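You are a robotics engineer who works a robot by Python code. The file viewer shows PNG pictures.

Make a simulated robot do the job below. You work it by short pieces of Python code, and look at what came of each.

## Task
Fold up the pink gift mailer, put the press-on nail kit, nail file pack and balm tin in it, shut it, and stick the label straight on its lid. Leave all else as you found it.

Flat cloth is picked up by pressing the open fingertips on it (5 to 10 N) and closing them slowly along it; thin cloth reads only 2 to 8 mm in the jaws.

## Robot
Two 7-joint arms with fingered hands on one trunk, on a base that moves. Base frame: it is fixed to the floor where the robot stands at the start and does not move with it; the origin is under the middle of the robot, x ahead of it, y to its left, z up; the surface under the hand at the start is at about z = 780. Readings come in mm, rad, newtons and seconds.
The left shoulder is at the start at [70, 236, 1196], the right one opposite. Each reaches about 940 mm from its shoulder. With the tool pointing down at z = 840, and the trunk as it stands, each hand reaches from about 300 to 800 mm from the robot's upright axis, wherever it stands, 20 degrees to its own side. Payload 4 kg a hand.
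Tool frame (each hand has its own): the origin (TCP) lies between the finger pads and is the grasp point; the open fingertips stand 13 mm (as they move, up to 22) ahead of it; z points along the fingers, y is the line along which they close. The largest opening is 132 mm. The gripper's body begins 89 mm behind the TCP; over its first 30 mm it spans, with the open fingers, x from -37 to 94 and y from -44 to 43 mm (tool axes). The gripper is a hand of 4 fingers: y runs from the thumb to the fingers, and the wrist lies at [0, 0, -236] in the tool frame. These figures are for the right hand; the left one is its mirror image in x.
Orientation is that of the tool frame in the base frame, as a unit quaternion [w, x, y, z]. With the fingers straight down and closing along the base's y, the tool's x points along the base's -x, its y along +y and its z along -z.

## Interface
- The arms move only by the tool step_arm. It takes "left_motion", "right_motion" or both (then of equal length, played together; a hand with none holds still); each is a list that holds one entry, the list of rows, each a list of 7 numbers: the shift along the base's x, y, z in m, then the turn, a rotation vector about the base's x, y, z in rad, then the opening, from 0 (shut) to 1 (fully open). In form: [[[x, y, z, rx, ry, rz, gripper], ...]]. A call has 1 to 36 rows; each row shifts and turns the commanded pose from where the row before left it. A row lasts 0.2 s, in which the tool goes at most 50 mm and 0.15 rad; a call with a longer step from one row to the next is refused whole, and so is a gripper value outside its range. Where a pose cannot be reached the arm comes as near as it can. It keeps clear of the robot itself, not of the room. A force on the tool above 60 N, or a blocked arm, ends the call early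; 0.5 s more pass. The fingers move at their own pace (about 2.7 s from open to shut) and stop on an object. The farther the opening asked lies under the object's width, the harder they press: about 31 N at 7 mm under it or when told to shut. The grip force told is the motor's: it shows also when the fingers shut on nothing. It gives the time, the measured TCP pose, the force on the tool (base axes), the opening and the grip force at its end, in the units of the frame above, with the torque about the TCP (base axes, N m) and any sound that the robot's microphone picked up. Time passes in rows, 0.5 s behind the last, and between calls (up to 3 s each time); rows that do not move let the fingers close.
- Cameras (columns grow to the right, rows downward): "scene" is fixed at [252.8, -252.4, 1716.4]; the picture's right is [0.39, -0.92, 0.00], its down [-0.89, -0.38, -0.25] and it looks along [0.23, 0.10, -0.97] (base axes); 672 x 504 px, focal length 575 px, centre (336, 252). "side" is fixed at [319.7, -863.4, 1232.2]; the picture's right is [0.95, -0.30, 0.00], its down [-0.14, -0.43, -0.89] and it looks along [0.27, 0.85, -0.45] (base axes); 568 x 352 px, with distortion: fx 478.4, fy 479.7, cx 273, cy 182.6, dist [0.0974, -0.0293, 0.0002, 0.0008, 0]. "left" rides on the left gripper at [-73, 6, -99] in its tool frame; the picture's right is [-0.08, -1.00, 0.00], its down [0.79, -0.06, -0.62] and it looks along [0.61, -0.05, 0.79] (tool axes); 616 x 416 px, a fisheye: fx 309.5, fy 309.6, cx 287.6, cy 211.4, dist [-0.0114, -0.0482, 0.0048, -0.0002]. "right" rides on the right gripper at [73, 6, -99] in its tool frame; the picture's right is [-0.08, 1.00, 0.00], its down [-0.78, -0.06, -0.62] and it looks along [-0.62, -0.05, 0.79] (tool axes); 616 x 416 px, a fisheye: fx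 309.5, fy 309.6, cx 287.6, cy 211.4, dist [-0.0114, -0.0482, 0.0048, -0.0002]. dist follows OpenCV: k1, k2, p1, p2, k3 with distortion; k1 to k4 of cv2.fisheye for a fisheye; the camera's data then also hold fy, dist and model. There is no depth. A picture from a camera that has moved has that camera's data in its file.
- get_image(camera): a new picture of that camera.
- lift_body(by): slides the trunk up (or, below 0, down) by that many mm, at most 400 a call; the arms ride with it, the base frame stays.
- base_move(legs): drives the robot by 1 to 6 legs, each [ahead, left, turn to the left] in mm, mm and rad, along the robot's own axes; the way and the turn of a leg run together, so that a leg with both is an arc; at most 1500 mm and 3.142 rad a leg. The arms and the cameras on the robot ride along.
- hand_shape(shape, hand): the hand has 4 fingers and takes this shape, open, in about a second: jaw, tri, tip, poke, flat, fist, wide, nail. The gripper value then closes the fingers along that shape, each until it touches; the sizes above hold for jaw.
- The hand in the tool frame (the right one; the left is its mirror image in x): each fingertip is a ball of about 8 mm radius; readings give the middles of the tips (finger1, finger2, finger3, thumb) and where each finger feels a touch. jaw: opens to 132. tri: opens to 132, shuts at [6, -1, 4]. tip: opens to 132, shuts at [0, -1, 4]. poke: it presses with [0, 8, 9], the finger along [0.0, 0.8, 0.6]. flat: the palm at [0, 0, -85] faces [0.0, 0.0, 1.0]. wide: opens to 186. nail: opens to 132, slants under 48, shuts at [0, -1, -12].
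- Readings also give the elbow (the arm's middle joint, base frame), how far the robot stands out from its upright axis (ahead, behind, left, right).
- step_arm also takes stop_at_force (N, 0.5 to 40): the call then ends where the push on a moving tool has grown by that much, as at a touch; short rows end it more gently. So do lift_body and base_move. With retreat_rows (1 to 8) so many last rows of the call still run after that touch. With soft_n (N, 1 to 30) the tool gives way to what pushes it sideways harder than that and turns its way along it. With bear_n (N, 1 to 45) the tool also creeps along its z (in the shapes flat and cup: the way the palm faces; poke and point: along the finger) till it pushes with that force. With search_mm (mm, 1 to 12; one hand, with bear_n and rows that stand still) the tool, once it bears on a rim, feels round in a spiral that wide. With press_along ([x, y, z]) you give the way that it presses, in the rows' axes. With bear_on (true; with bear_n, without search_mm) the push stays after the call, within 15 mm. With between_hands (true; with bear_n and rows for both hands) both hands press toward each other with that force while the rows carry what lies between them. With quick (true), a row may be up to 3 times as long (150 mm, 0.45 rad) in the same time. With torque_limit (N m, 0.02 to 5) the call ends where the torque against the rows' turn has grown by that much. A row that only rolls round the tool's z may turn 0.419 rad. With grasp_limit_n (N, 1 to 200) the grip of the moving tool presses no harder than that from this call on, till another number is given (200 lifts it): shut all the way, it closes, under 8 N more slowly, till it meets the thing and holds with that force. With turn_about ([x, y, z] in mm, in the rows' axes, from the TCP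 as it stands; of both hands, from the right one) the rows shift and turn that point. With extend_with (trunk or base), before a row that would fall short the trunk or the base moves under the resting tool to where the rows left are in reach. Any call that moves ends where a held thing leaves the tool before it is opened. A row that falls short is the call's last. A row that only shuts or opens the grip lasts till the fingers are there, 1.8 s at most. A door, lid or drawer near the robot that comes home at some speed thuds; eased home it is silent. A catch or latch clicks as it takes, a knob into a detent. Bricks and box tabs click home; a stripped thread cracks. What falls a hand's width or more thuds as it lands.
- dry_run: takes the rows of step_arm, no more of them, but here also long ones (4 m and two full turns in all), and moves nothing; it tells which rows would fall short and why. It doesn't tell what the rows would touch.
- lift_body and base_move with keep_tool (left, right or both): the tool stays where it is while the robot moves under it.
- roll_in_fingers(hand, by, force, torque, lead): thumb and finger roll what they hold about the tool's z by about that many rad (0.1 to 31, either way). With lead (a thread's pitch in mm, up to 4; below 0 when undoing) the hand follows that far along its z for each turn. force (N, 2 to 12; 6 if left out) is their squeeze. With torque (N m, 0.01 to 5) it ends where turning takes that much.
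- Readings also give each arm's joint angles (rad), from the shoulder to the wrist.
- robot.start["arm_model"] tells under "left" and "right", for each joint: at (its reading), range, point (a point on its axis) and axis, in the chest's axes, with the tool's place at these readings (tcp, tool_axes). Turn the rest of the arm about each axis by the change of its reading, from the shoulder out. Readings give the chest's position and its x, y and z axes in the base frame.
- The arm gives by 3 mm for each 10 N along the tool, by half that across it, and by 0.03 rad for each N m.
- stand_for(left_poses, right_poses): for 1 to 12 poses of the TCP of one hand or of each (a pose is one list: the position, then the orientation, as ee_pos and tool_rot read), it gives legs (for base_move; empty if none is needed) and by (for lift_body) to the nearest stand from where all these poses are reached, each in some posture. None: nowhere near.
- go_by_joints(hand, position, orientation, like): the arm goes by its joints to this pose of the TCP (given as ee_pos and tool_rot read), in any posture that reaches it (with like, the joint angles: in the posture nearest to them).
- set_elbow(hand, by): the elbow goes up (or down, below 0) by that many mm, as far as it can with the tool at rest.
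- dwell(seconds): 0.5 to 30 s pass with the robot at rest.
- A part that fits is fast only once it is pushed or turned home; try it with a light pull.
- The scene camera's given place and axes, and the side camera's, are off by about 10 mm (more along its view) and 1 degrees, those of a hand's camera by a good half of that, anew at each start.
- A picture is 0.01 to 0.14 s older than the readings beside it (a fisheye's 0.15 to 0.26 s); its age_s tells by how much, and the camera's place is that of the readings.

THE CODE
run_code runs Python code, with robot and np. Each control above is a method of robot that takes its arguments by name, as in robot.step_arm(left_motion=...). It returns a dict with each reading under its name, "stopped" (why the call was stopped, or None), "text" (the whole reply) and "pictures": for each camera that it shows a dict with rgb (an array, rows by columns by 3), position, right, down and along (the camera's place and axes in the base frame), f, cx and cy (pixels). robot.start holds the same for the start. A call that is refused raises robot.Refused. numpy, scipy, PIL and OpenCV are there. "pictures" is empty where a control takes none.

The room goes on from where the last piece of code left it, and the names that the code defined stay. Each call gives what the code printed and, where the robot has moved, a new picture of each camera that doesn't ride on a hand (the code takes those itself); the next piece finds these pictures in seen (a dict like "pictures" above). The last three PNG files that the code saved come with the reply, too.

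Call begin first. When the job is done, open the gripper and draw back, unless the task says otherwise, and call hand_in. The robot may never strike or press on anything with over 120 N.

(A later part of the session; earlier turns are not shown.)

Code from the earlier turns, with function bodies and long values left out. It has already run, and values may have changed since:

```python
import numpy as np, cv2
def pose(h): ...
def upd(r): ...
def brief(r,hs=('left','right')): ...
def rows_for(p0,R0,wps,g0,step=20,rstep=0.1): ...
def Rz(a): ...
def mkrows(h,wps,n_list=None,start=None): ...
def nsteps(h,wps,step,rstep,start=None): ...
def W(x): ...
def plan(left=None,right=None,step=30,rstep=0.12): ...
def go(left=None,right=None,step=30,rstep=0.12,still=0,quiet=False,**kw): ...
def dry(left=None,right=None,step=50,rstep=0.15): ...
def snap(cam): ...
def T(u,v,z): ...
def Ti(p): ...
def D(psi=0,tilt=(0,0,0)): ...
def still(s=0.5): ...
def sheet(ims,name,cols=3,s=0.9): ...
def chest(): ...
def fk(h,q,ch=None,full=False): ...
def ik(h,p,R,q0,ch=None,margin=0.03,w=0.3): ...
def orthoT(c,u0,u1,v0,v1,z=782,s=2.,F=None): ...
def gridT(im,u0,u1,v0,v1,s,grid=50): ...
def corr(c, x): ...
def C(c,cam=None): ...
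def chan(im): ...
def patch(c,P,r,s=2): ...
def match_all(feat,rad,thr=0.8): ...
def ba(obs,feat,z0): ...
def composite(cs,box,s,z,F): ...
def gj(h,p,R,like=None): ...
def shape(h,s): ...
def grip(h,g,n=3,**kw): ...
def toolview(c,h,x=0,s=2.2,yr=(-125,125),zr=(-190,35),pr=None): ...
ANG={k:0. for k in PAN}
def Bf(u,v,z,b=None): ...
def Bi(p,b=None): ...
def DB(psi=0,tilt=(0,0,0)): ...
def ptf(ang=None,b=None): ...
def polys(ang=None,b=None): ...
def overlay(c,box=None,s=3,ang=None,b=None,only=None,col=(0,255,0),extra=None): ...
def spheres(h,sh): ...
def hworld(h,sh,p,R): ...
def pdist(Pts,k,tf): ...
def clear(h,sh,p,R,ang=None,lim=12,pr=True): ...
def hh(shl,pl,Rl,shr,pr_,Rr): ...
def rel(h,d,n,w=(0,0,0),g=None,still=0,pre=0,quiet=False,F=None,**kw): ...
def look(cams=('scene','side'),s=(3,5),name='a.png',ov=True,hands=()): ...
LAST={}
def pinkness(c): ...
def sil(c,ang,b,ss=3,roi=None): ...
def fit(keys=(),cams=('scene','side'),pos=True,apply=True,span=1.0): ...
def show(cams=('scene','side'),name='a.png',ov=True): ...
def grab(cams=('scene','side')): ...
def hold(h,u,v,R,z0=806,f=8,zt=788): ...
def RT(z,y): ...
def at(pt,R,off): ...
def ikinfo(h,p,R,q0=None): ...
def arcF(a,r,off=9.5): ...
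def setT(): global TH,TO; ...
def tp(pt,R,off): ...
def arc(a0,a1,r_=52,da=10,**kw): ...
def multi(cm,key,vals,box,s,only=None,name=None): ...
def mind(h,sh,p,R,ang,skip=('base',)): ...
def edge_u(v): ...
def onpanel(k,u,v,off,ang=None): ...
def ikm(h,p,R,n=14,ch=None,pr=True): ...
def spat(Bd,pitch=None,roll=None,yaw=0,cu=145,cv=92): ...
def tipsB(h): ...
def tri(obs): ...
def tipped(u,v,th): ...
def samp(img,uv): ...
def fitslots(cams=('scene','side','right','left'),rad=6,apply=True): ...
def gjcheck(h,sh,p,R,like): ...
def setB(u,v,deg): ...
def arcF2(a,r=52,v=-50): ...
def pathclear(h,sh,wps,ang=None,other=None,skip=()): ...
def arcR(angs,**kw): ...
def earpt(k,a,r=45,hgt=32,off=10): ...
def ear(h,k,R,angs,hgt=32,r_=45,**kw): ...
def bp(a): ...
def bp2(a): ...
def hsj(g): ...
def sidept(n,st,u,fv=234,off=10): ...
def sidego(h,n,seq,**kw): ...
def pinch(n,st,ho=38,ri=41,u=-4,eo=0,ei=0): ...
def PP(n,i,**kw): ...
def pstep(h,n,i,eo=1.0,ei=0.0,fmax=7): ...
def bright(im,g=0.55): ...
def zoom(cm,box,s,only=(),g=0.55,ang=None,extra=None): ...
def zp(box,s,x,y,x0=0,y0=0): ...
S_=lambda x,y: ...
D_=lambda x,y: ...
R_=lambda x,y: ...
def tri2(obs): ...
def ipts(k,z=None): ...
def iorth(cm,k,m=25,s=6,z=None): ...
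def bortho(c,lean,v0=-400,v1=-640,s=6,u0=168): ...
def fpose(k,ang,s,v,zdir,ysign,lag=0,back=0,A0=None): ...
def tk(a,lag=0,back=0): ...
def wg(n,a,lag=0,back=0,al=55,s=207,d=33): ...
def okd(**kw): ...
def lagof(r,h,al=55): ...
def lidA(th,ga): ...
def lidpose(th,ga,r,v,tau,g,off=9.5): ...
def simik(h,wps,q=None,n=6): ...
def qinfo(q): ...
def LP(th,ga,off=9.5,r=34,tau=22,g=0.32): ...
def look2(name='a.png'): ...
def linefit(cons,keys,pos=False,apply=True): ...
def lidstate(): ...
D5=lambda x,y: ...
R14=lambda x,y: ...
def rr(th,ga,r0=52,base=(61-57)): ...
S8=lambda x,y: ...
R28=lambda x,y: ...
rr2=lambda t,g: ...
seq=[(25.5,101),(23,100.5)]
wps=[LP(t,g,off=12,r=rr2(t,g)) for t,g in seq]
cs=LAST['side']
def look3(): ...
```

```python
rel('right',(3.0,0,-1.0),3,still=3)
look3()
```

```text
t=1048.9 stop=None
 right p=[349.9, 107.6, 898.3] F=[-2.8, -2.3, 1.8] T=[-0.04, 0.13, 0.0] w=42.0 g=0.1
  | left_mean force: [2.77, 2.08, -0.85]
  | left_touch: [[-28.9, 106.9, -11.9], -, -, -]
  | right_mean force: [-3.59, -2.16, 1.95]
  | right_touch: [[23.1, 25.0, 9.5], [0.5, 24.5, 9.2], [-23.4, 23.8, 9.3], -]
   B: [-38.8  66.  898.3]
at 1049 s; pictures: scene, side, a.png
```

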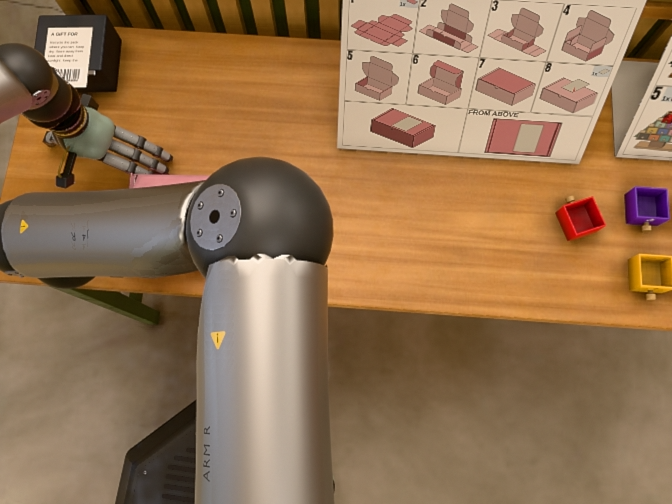

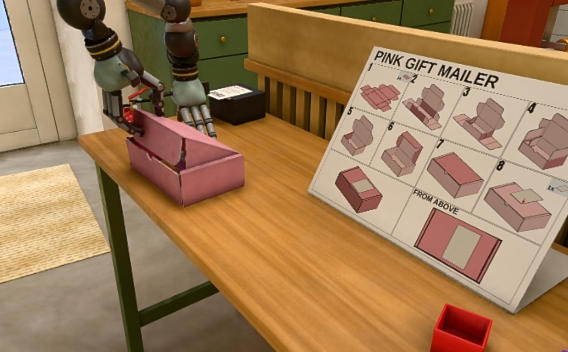

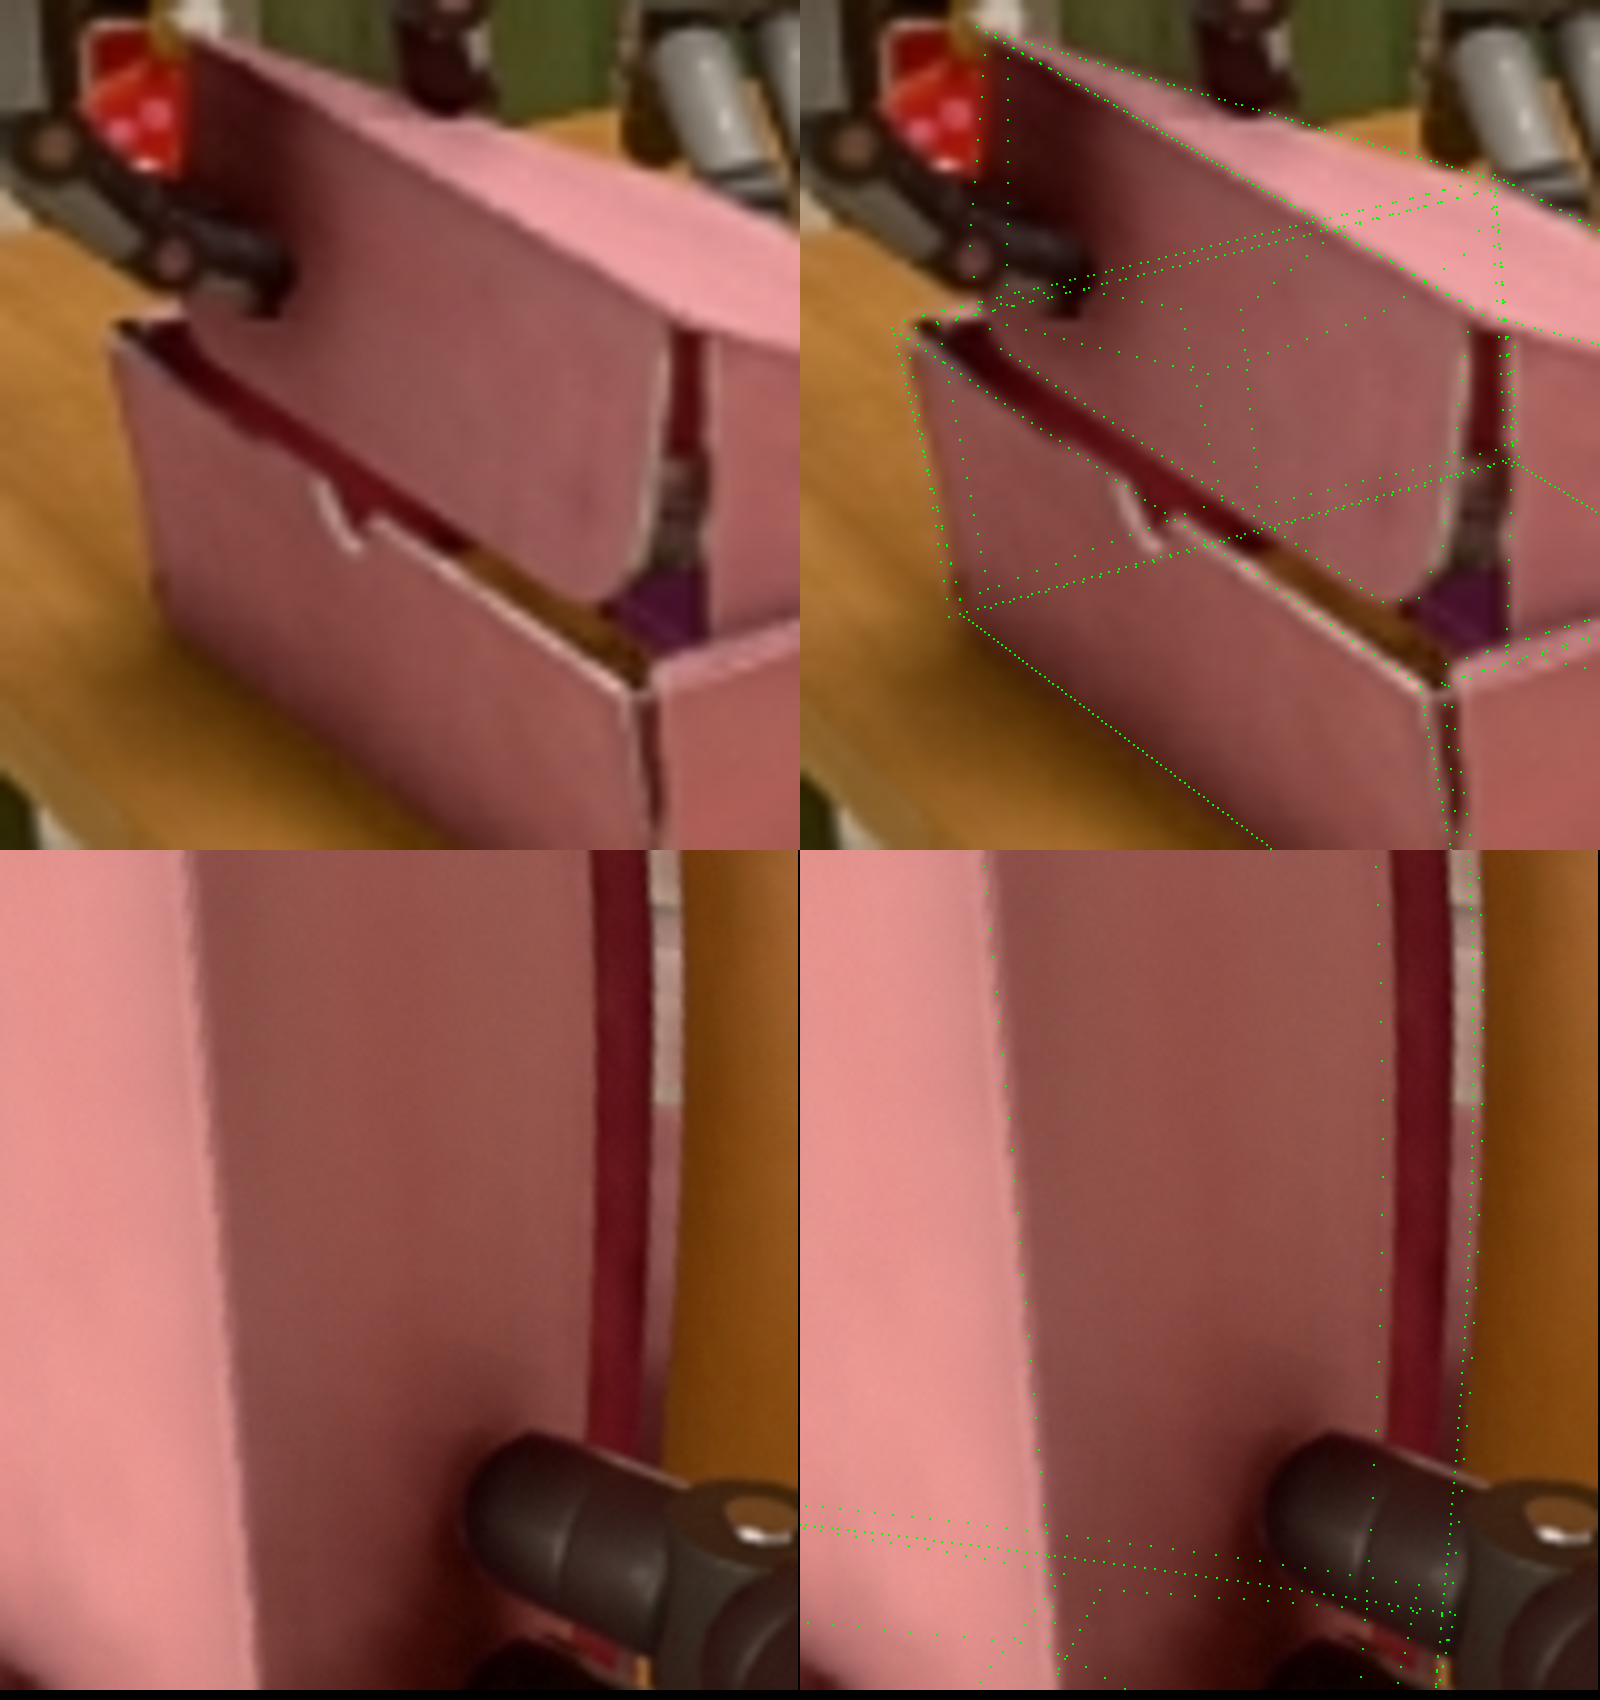

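```python
rel('right',(-3.0,0,-15.0),6,still=3,stop_at_force=5)
ANG.update(lidA(21,102)); lidstate()
look3(); print(tipsB('right'))
```

```text
t=1051.0 stop=None
 right p=[344.9, 106.8, 882.7] F=[-3.9, -1.6, 4.6] T=[0.04, -0.08, -0.04] w=42.1 g=0.0
  | left_mean force: [2.66, 1.49, -0.14]
  | left_touch: [[-29.0, 105.4, -11.6], -, -, -]
  | right_mean force: [-3.15, -1.34, 3.18]
  | right_touch: [[23.2, 24.1, 8.8], [-0.6, 22.8, 9.4], [-22.7, 22.9, 7.8], [-0.3, -25.5, 8.9]]
   B: [-43.7  67.1 882.7]
theta 21.0 tuck 102.0 B 88.5 tip [-66.3 838.5] crease [-55.7 899.6] wall [-73.2 849.7]
finger r 34.7 off -7.3 thumb s 91.6 off -6.5
[[-69.   44.1 866.8]
 [-68.4  67.3 866.4]
 [-68.8  89.3 866.5]
 [-13.3  66.4 890.3]]
at 1051 s; pictures: scene, side, a.png
```

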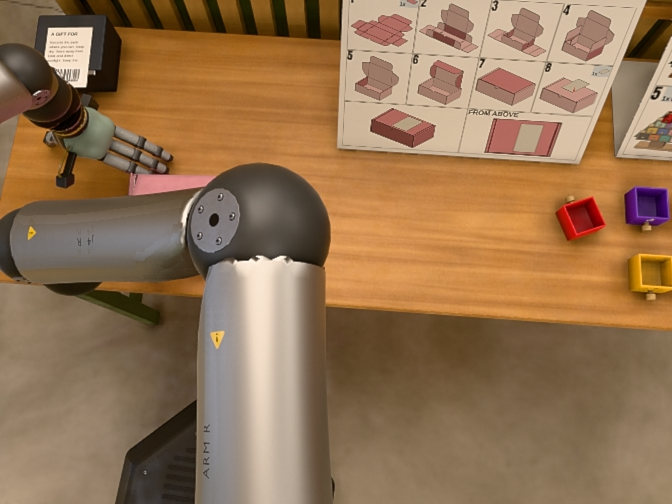

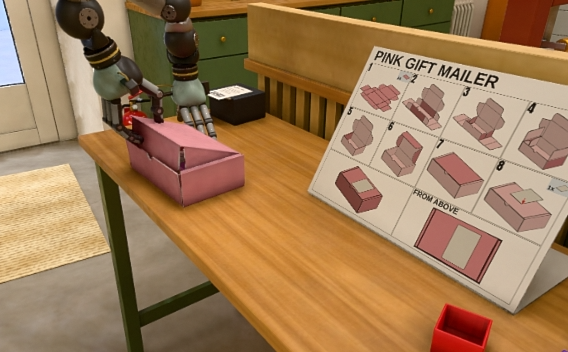

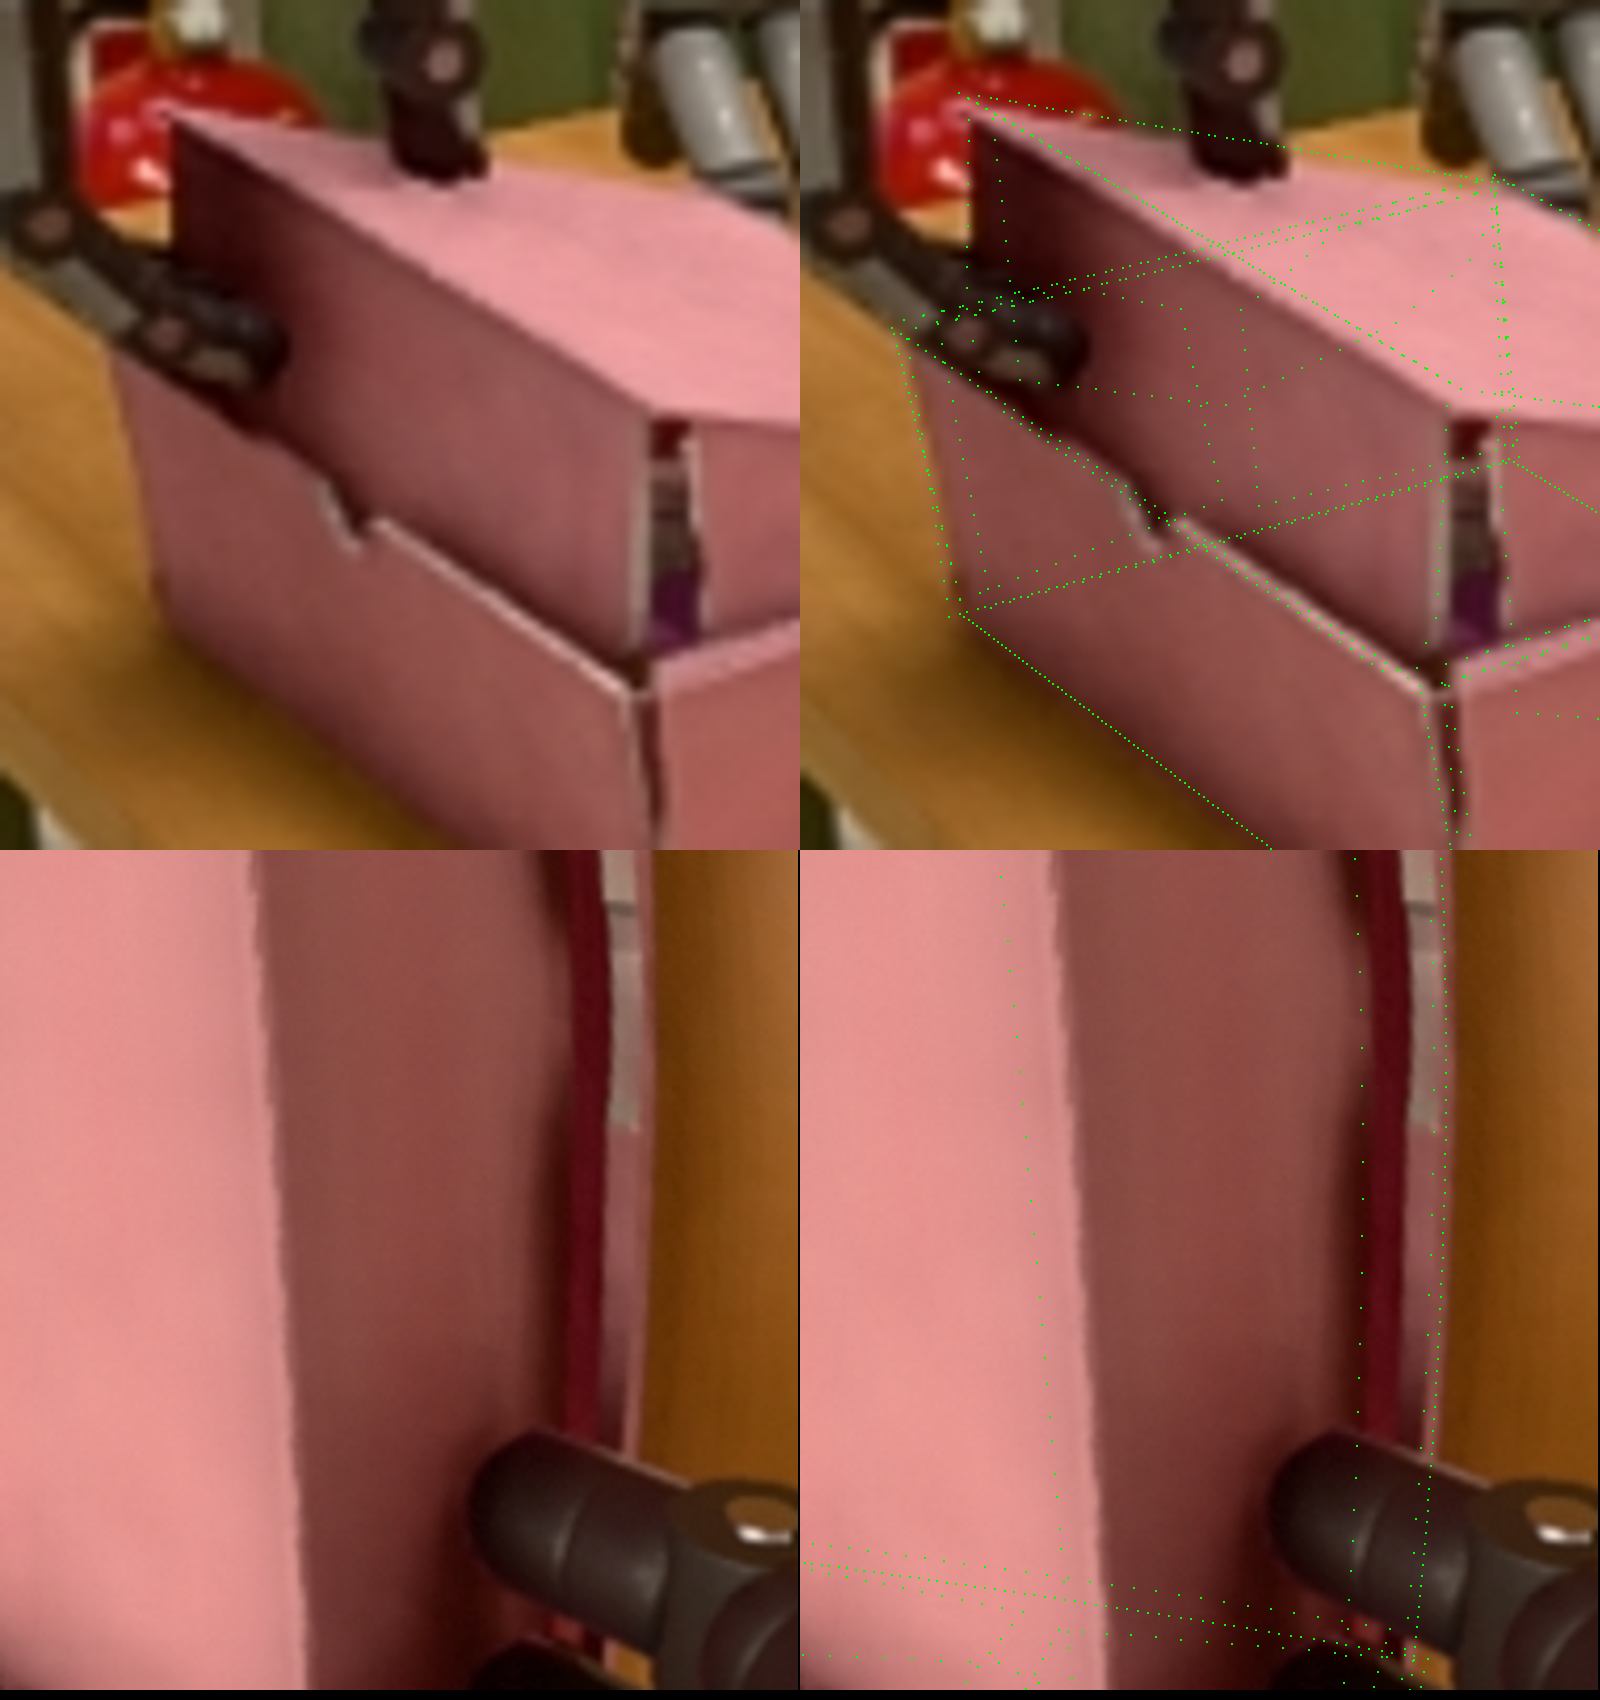

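```python
def TH(u,z,tau,g,v=66.4):
    R=DB(np.pi/2,(0,-np.radians(tau),0))
    return (Bf(u,v,z)-R.apply([0,-10-66*g,4]),R,g)
def thl(th,s=92,off=9.8):
    t=np.radians(th); return 69.8-s*np.cos(t)+off*np.sin(t), 850.7+s*np.sin(t)+off*np.cos(t)
w=[TH(-13.5,890,22-10*k/12,0.32+0.38*k/12) for k in range(1,13)]
print(Bi(w[0][0]),Bi(pose('right')[0]))
if okd(right=w):
    go(right=w,step=30,still=2); print(tipsB('right')); look2()
```

```text
[-45.91378349  66.4        881.73859941] [-43.70902409  67.10077144 882.7       ]
t=1054.1 stop=None
 right p=[323.7, 96.1, 880.6] F=[1.0, 0.4, 0.9] T=[0.0, -0.03, -0.02] w=91.7 g=0.1
  | left_mean force: [0.13, 0.14, 0.09]
  | right_mean force: [0.02, 0.36, 0.1]
[[-118.9   42.1  863.8]
 [-118.8   64.9  863.9]
 [-119.5   88.1  864.6]
 [ -10.8   65.4  888.6]]
at 1054 s; pictures: scene, side, a.png
```

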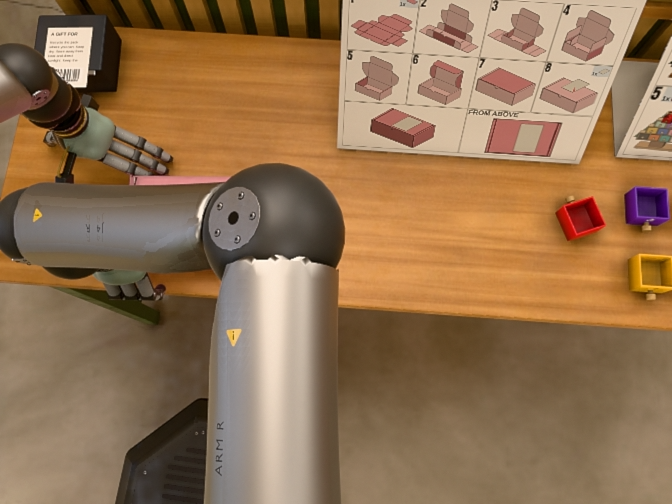

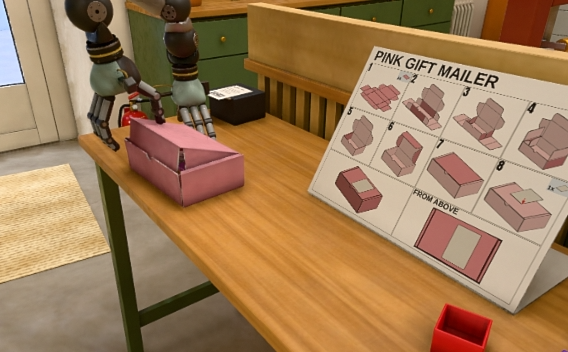

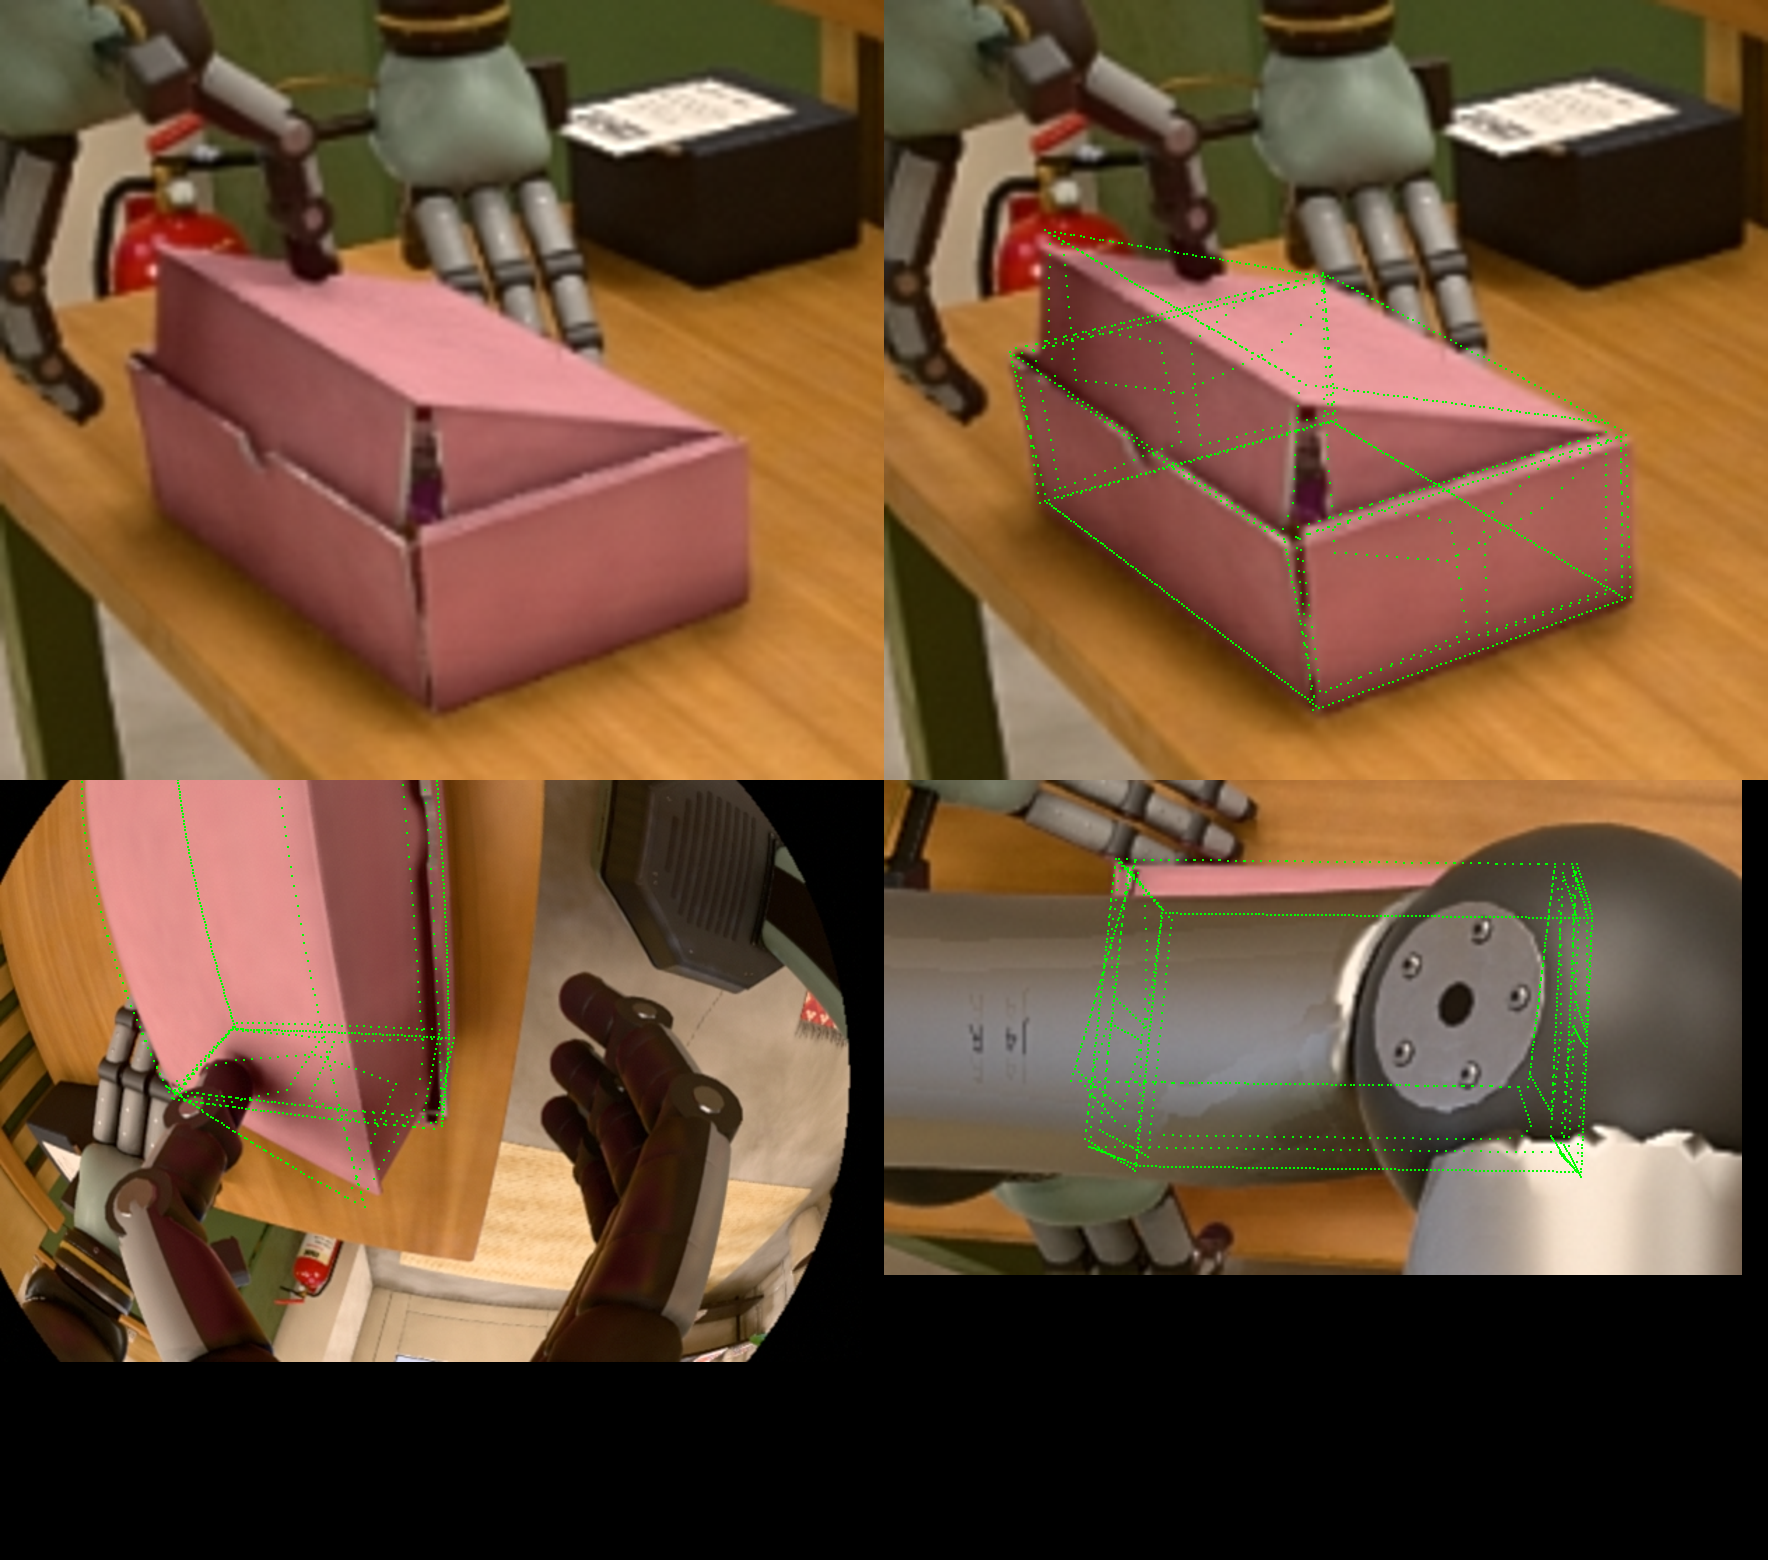

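```python
ANG.update(lidA(17.5,97))
def THv(th,s,v,off=9.8,tau=10,g=0.7):
    u,z=thl(th,s,off); return TH(u,z,tau,g,v)
w=[THv(17.5,92,66,22),THv(17.5,116,25,22),THv(17.5,116,25,12)]
w2=[THv(t,116,25) for t in (15,12,9,6,3,1)]
if okd(right=w+w2):
    go(right=w,step=12,quiet=True)
    go(right=w2,step=3,still=3,stop_at_force=10); print(tipsB('right')); ANG.update(lidA(1,88)); look2()
```

```text
t=1060.7 stop=None
 right p=[305.3, 46.2, 856.0] F=[-0.5, 0.2, 1.6] T=[0.03, -0.04, 0.0] w=91.8 g=0.1
  | left_mean force: [0.2, 0.2, 0.06]
  | right_mean force: [0.0, -0.18, 1.07]
  | right_touch: [-, -, -, [0.3, -53.9, 11.9]]
[[-155.1    2.6  841. ]
 [-155.1   25.4  841. ]
 [-155.7   48.6  841.4]
 [ -46.9   26.2  861.3]]
at 1061 s; pictures: scene, side, a.png
```

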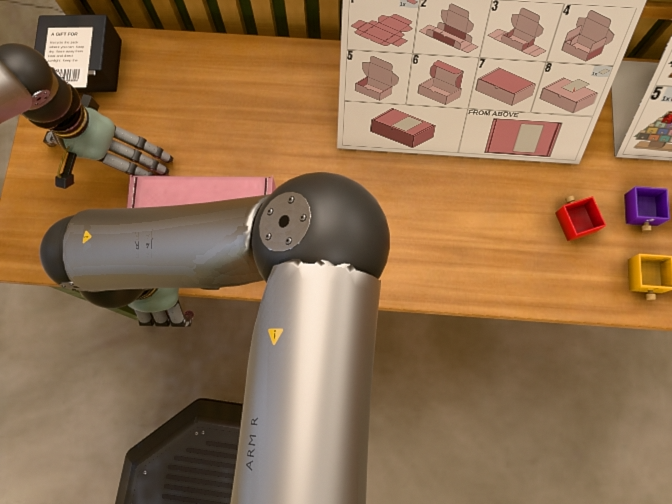

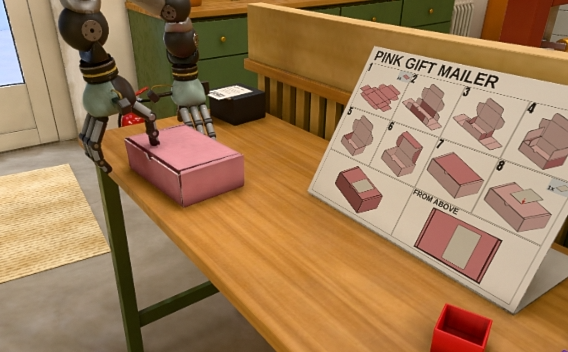

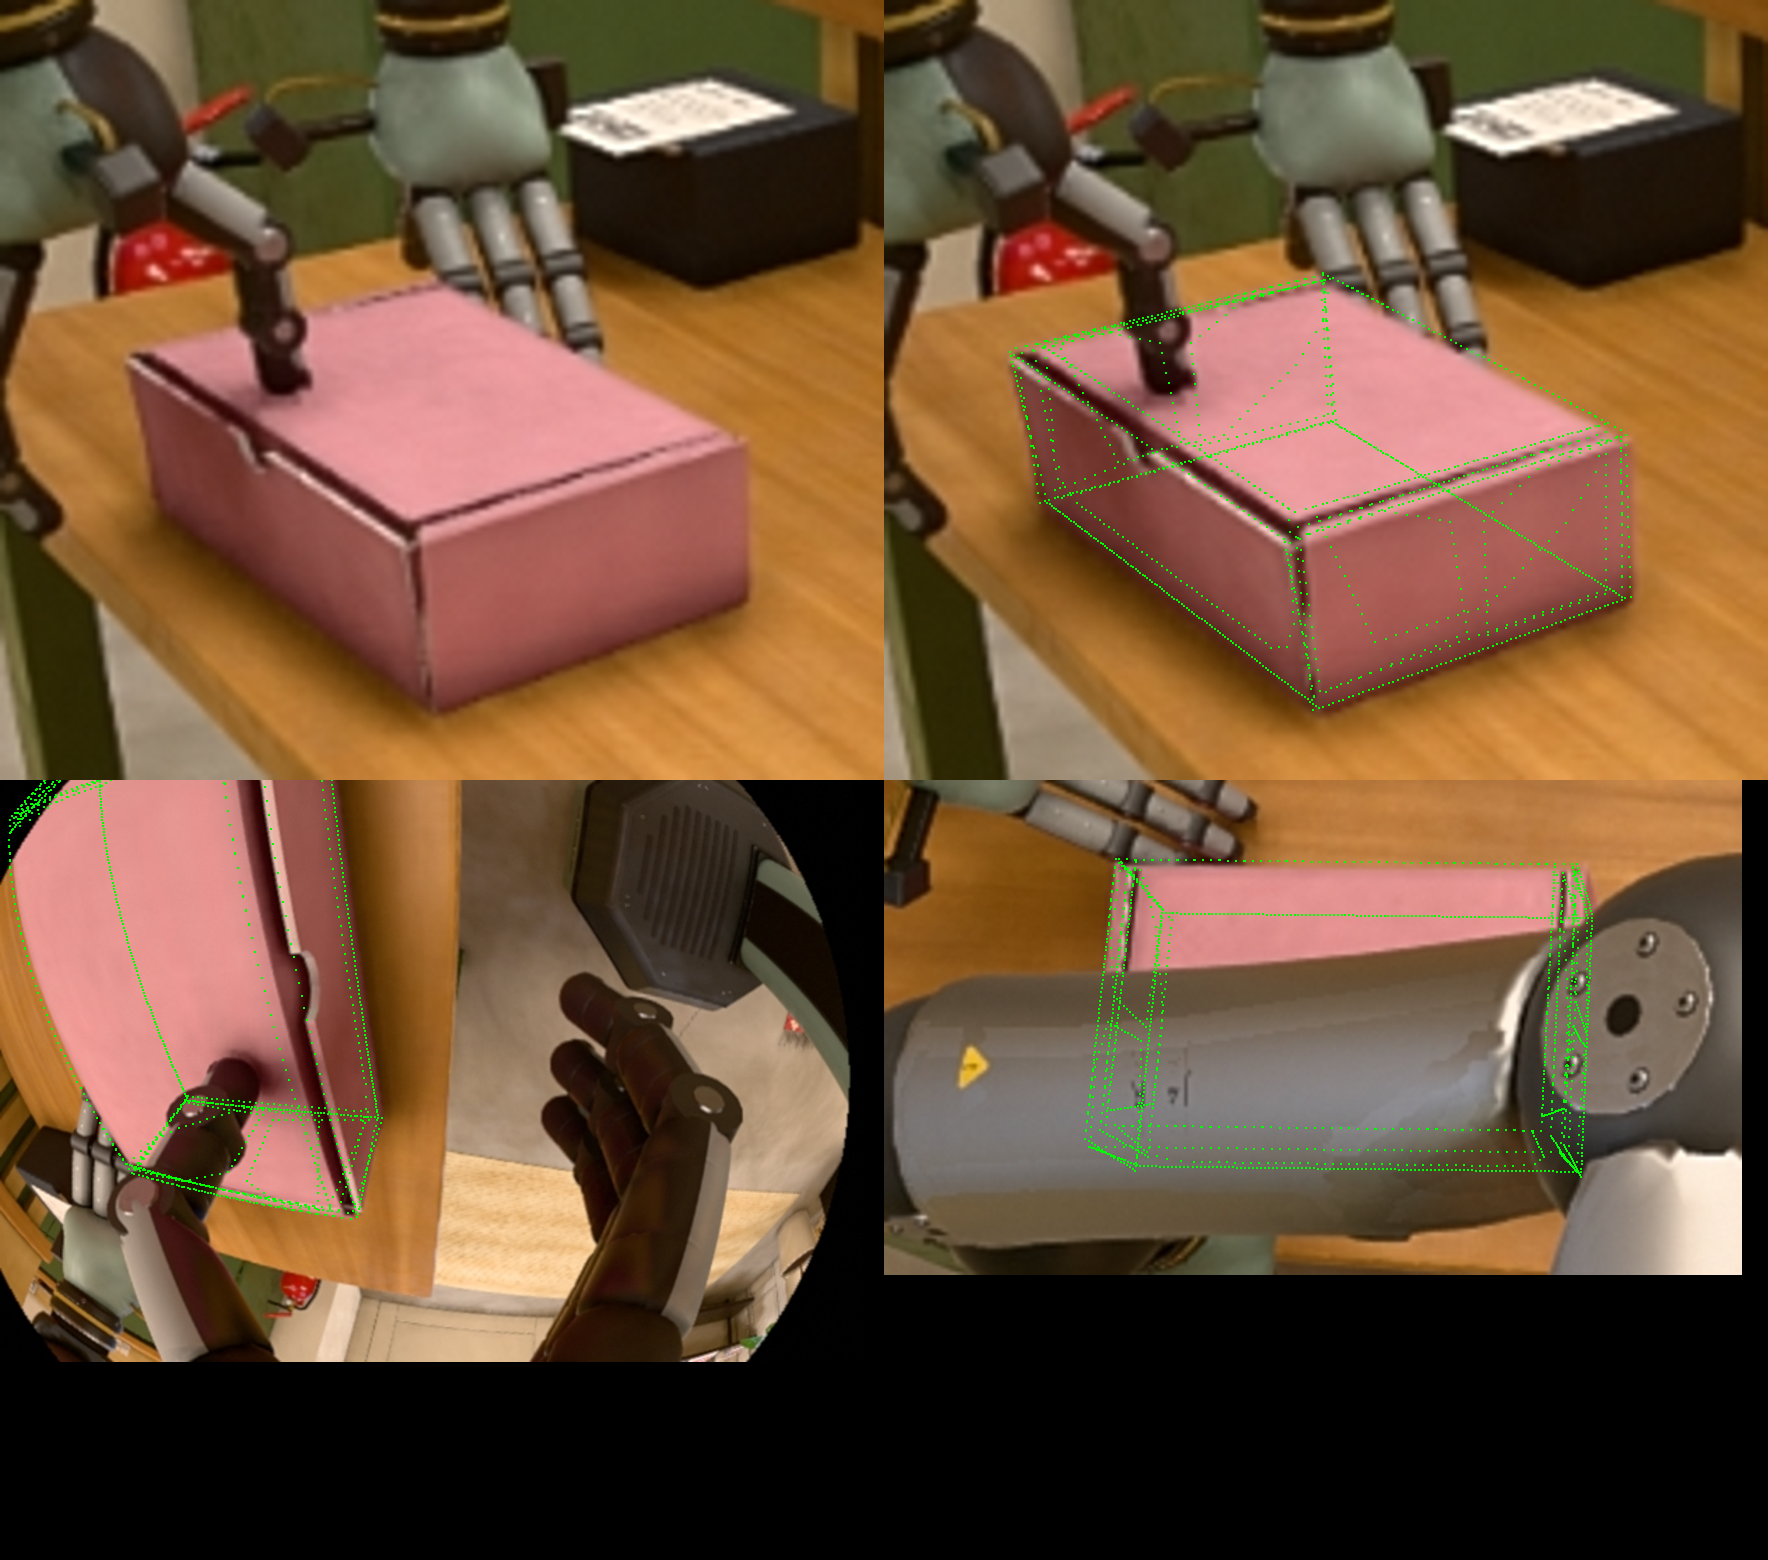

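```python
r=rel('right',(0,0,-8),8,still=3,stop_at_force=4); print(tipsB('right'))
look3()
```

```text
t=1063.0 stop=stopped in row 9 (right hand): the force on the tool changed by as much as was asked; the commanded pose now lies on the row's line, as far along as the tool got
 right p=[306.1, 47.4, 849.3] F=[-0.4, -0.4, 0.9] T=[0.03, -0.01, -0.01] w=91.9 g=0.0
  | right_touch: [-, -, -, [0.0, -54.3, 11.4]]
  | stopped in row 9 (right hand): the force on the tool changed by as much as was asked; the commanded pose now lies on the row's line, as far along as the tool got
   B: [-101.9   26.5  849.3]
[[-153.9    3.4  834.3]
 [-153.9   26.2  834.3]
 [-154.5   49.4  834.7]
 [ -45.7   27.   854.6]]
at 1063 s; pictures: scene, side, a.png
```

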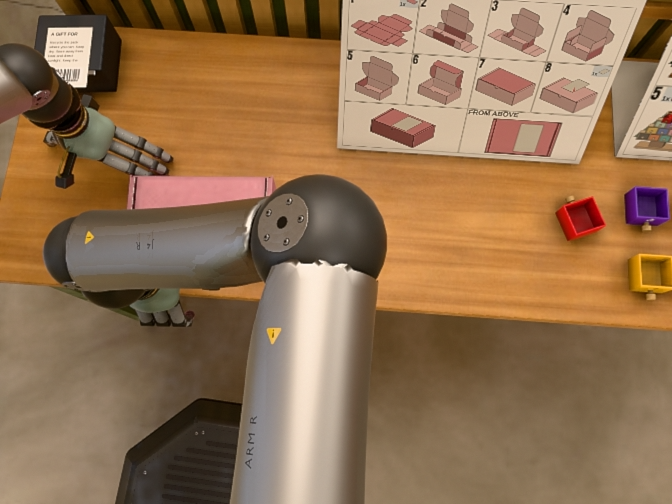

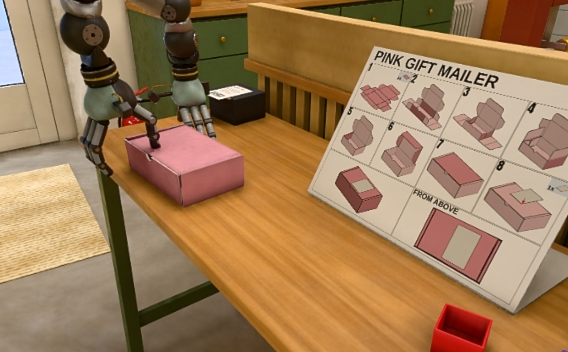

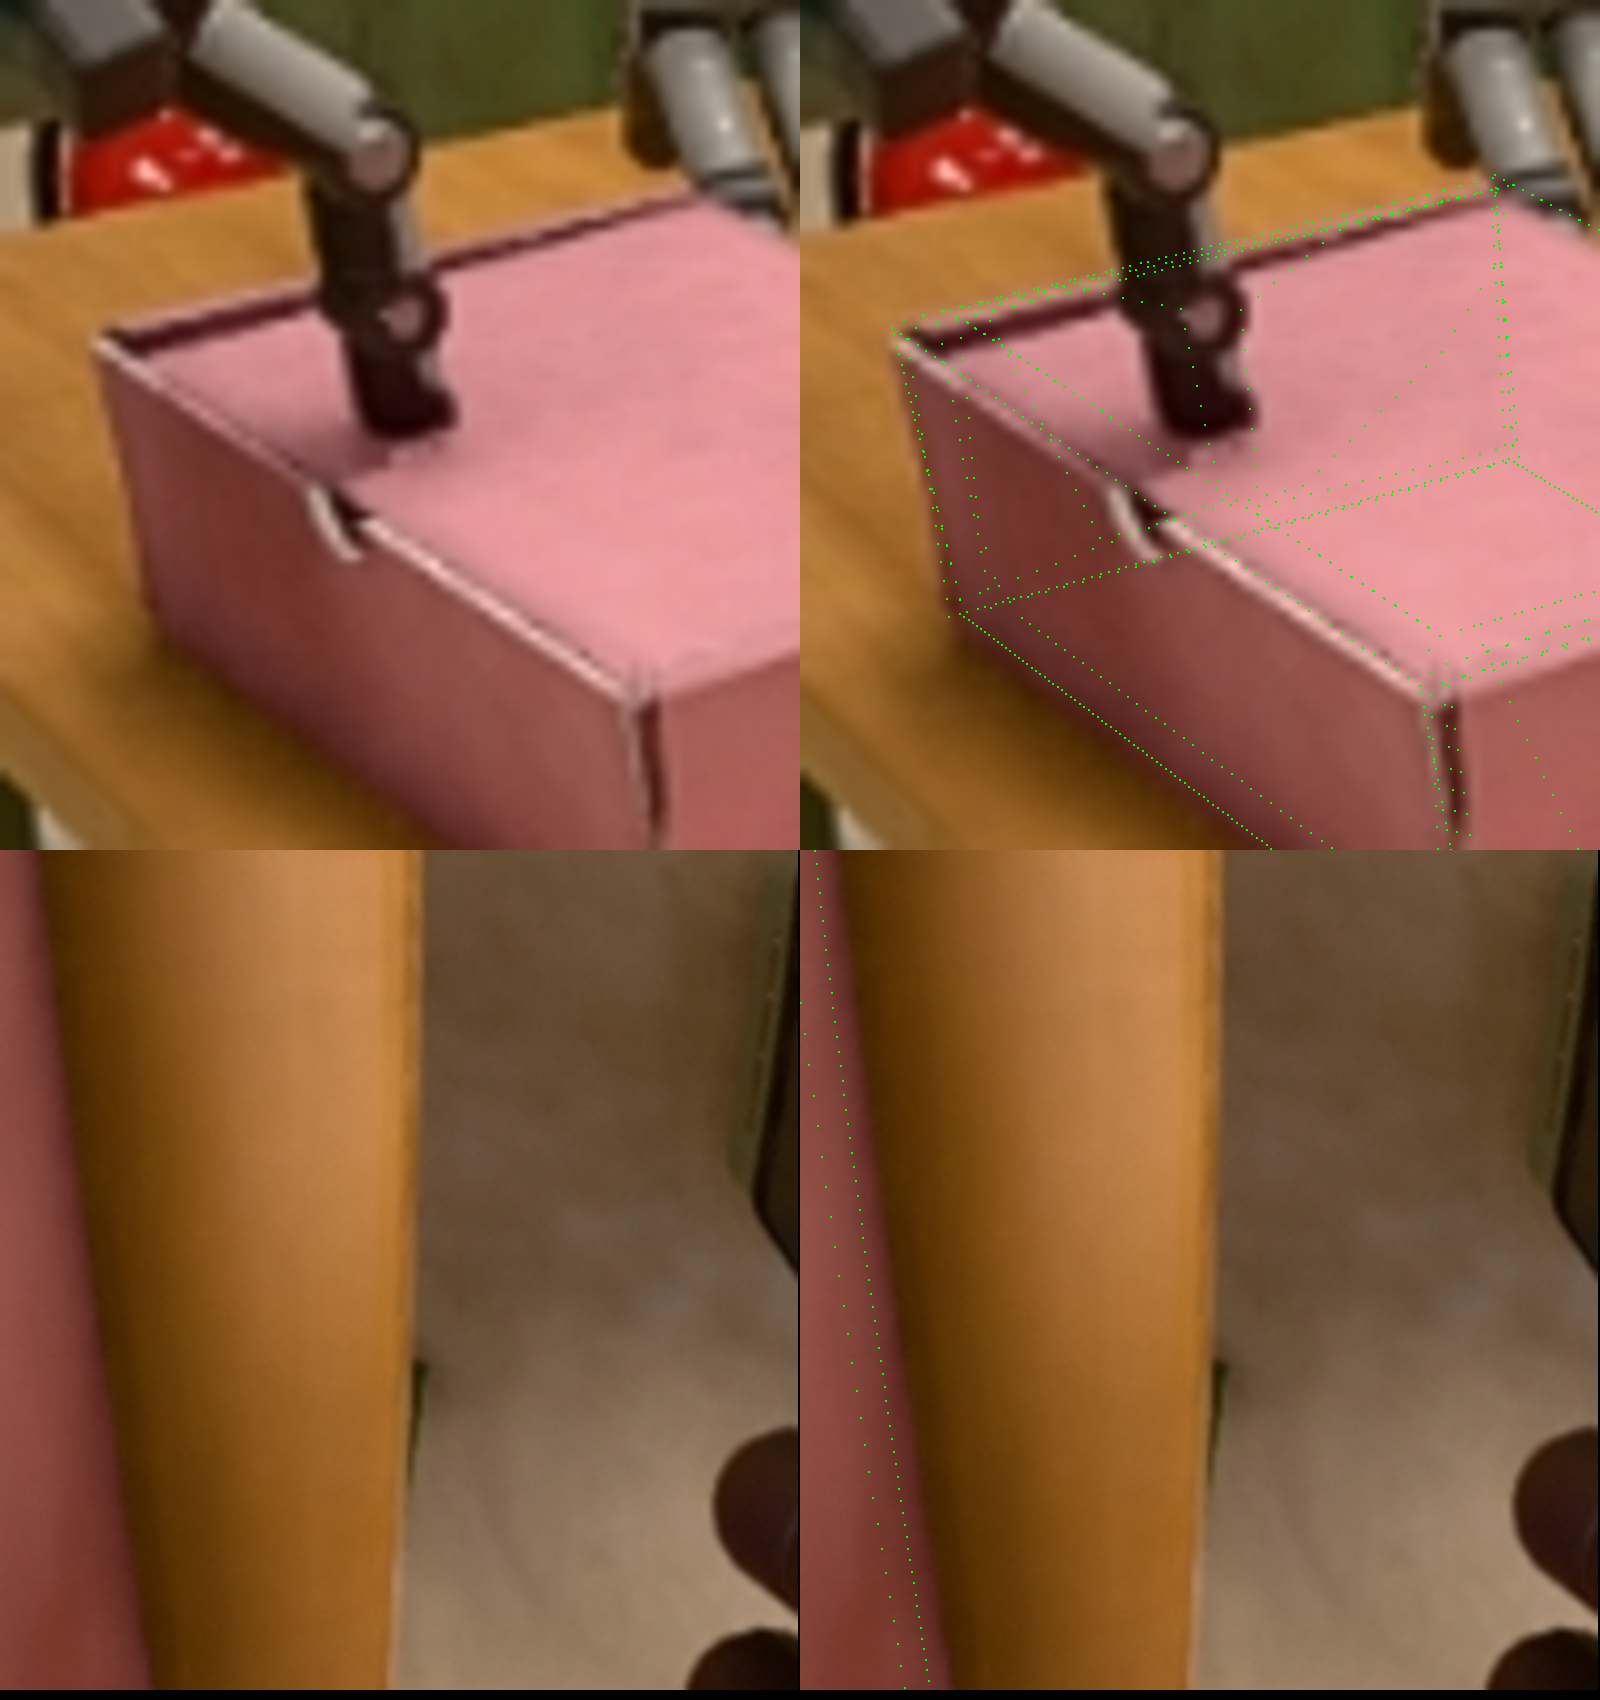

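```python
brief(upd(robot.dwell(seconds=15)),('right',))
p,R=pose('left'); b=Bi(p); print(b, tipsB('left'))
w=[(Bf(b[0]+10,b[1],b[2]+3),R),(Bf(b[0]+10,b[1]+10,b[2]+150),R)]
if okd(left=w): go(left=w,step=15)
rel('right',(0,0,25),8,still=3); 
look2()
```

```text
t=1078.0 stop=None
 right p=[306.3, 47.0, 849.1] F=[-0.1, 0.3, 1.8] T=[0.03, -0.11, -0.02] w=91.8 g=0.1
  | left_mean force: [0.01, 0.06, -0.08]
  | right_mean force: [-0.16, 0.16, 1.61]
  | right_touch: [-, -, -, [-0.4, -56.3, 11.4]]
[123.86382744 177.53699481 782.9       ] [[ 77.3  84.5 795.8]
 [ 99.   79.  796.9]
 [121.3  73.4 797.7]
 [147.5 276.8 798.7]]
t=1081.4 stop=None
 left p=[465.7, 284.3, 933.4] F=[-0.1, 0.2, -0.7] T=[0.02, -0.02, -0.01] w=185.7 g=0.0
  | right_touch: [-, -, -, [-0.6, -56.8, 11.4]]
t=1083.7 stop=None
 right p=[306.0, 47.3, 874.1] F=[0.7, 0.4, -0.8] T=[0.02, -0.02, 0.0] w=91.4 g=0.1
  | left_mean force: [-0.39, -0.18, -0.37]
  | right_mean force: [-0.06, -0.12, -0.03]
   B: [-102.    26.5  874.1]
at 1084 s; pictures: scene, side, a.png
```

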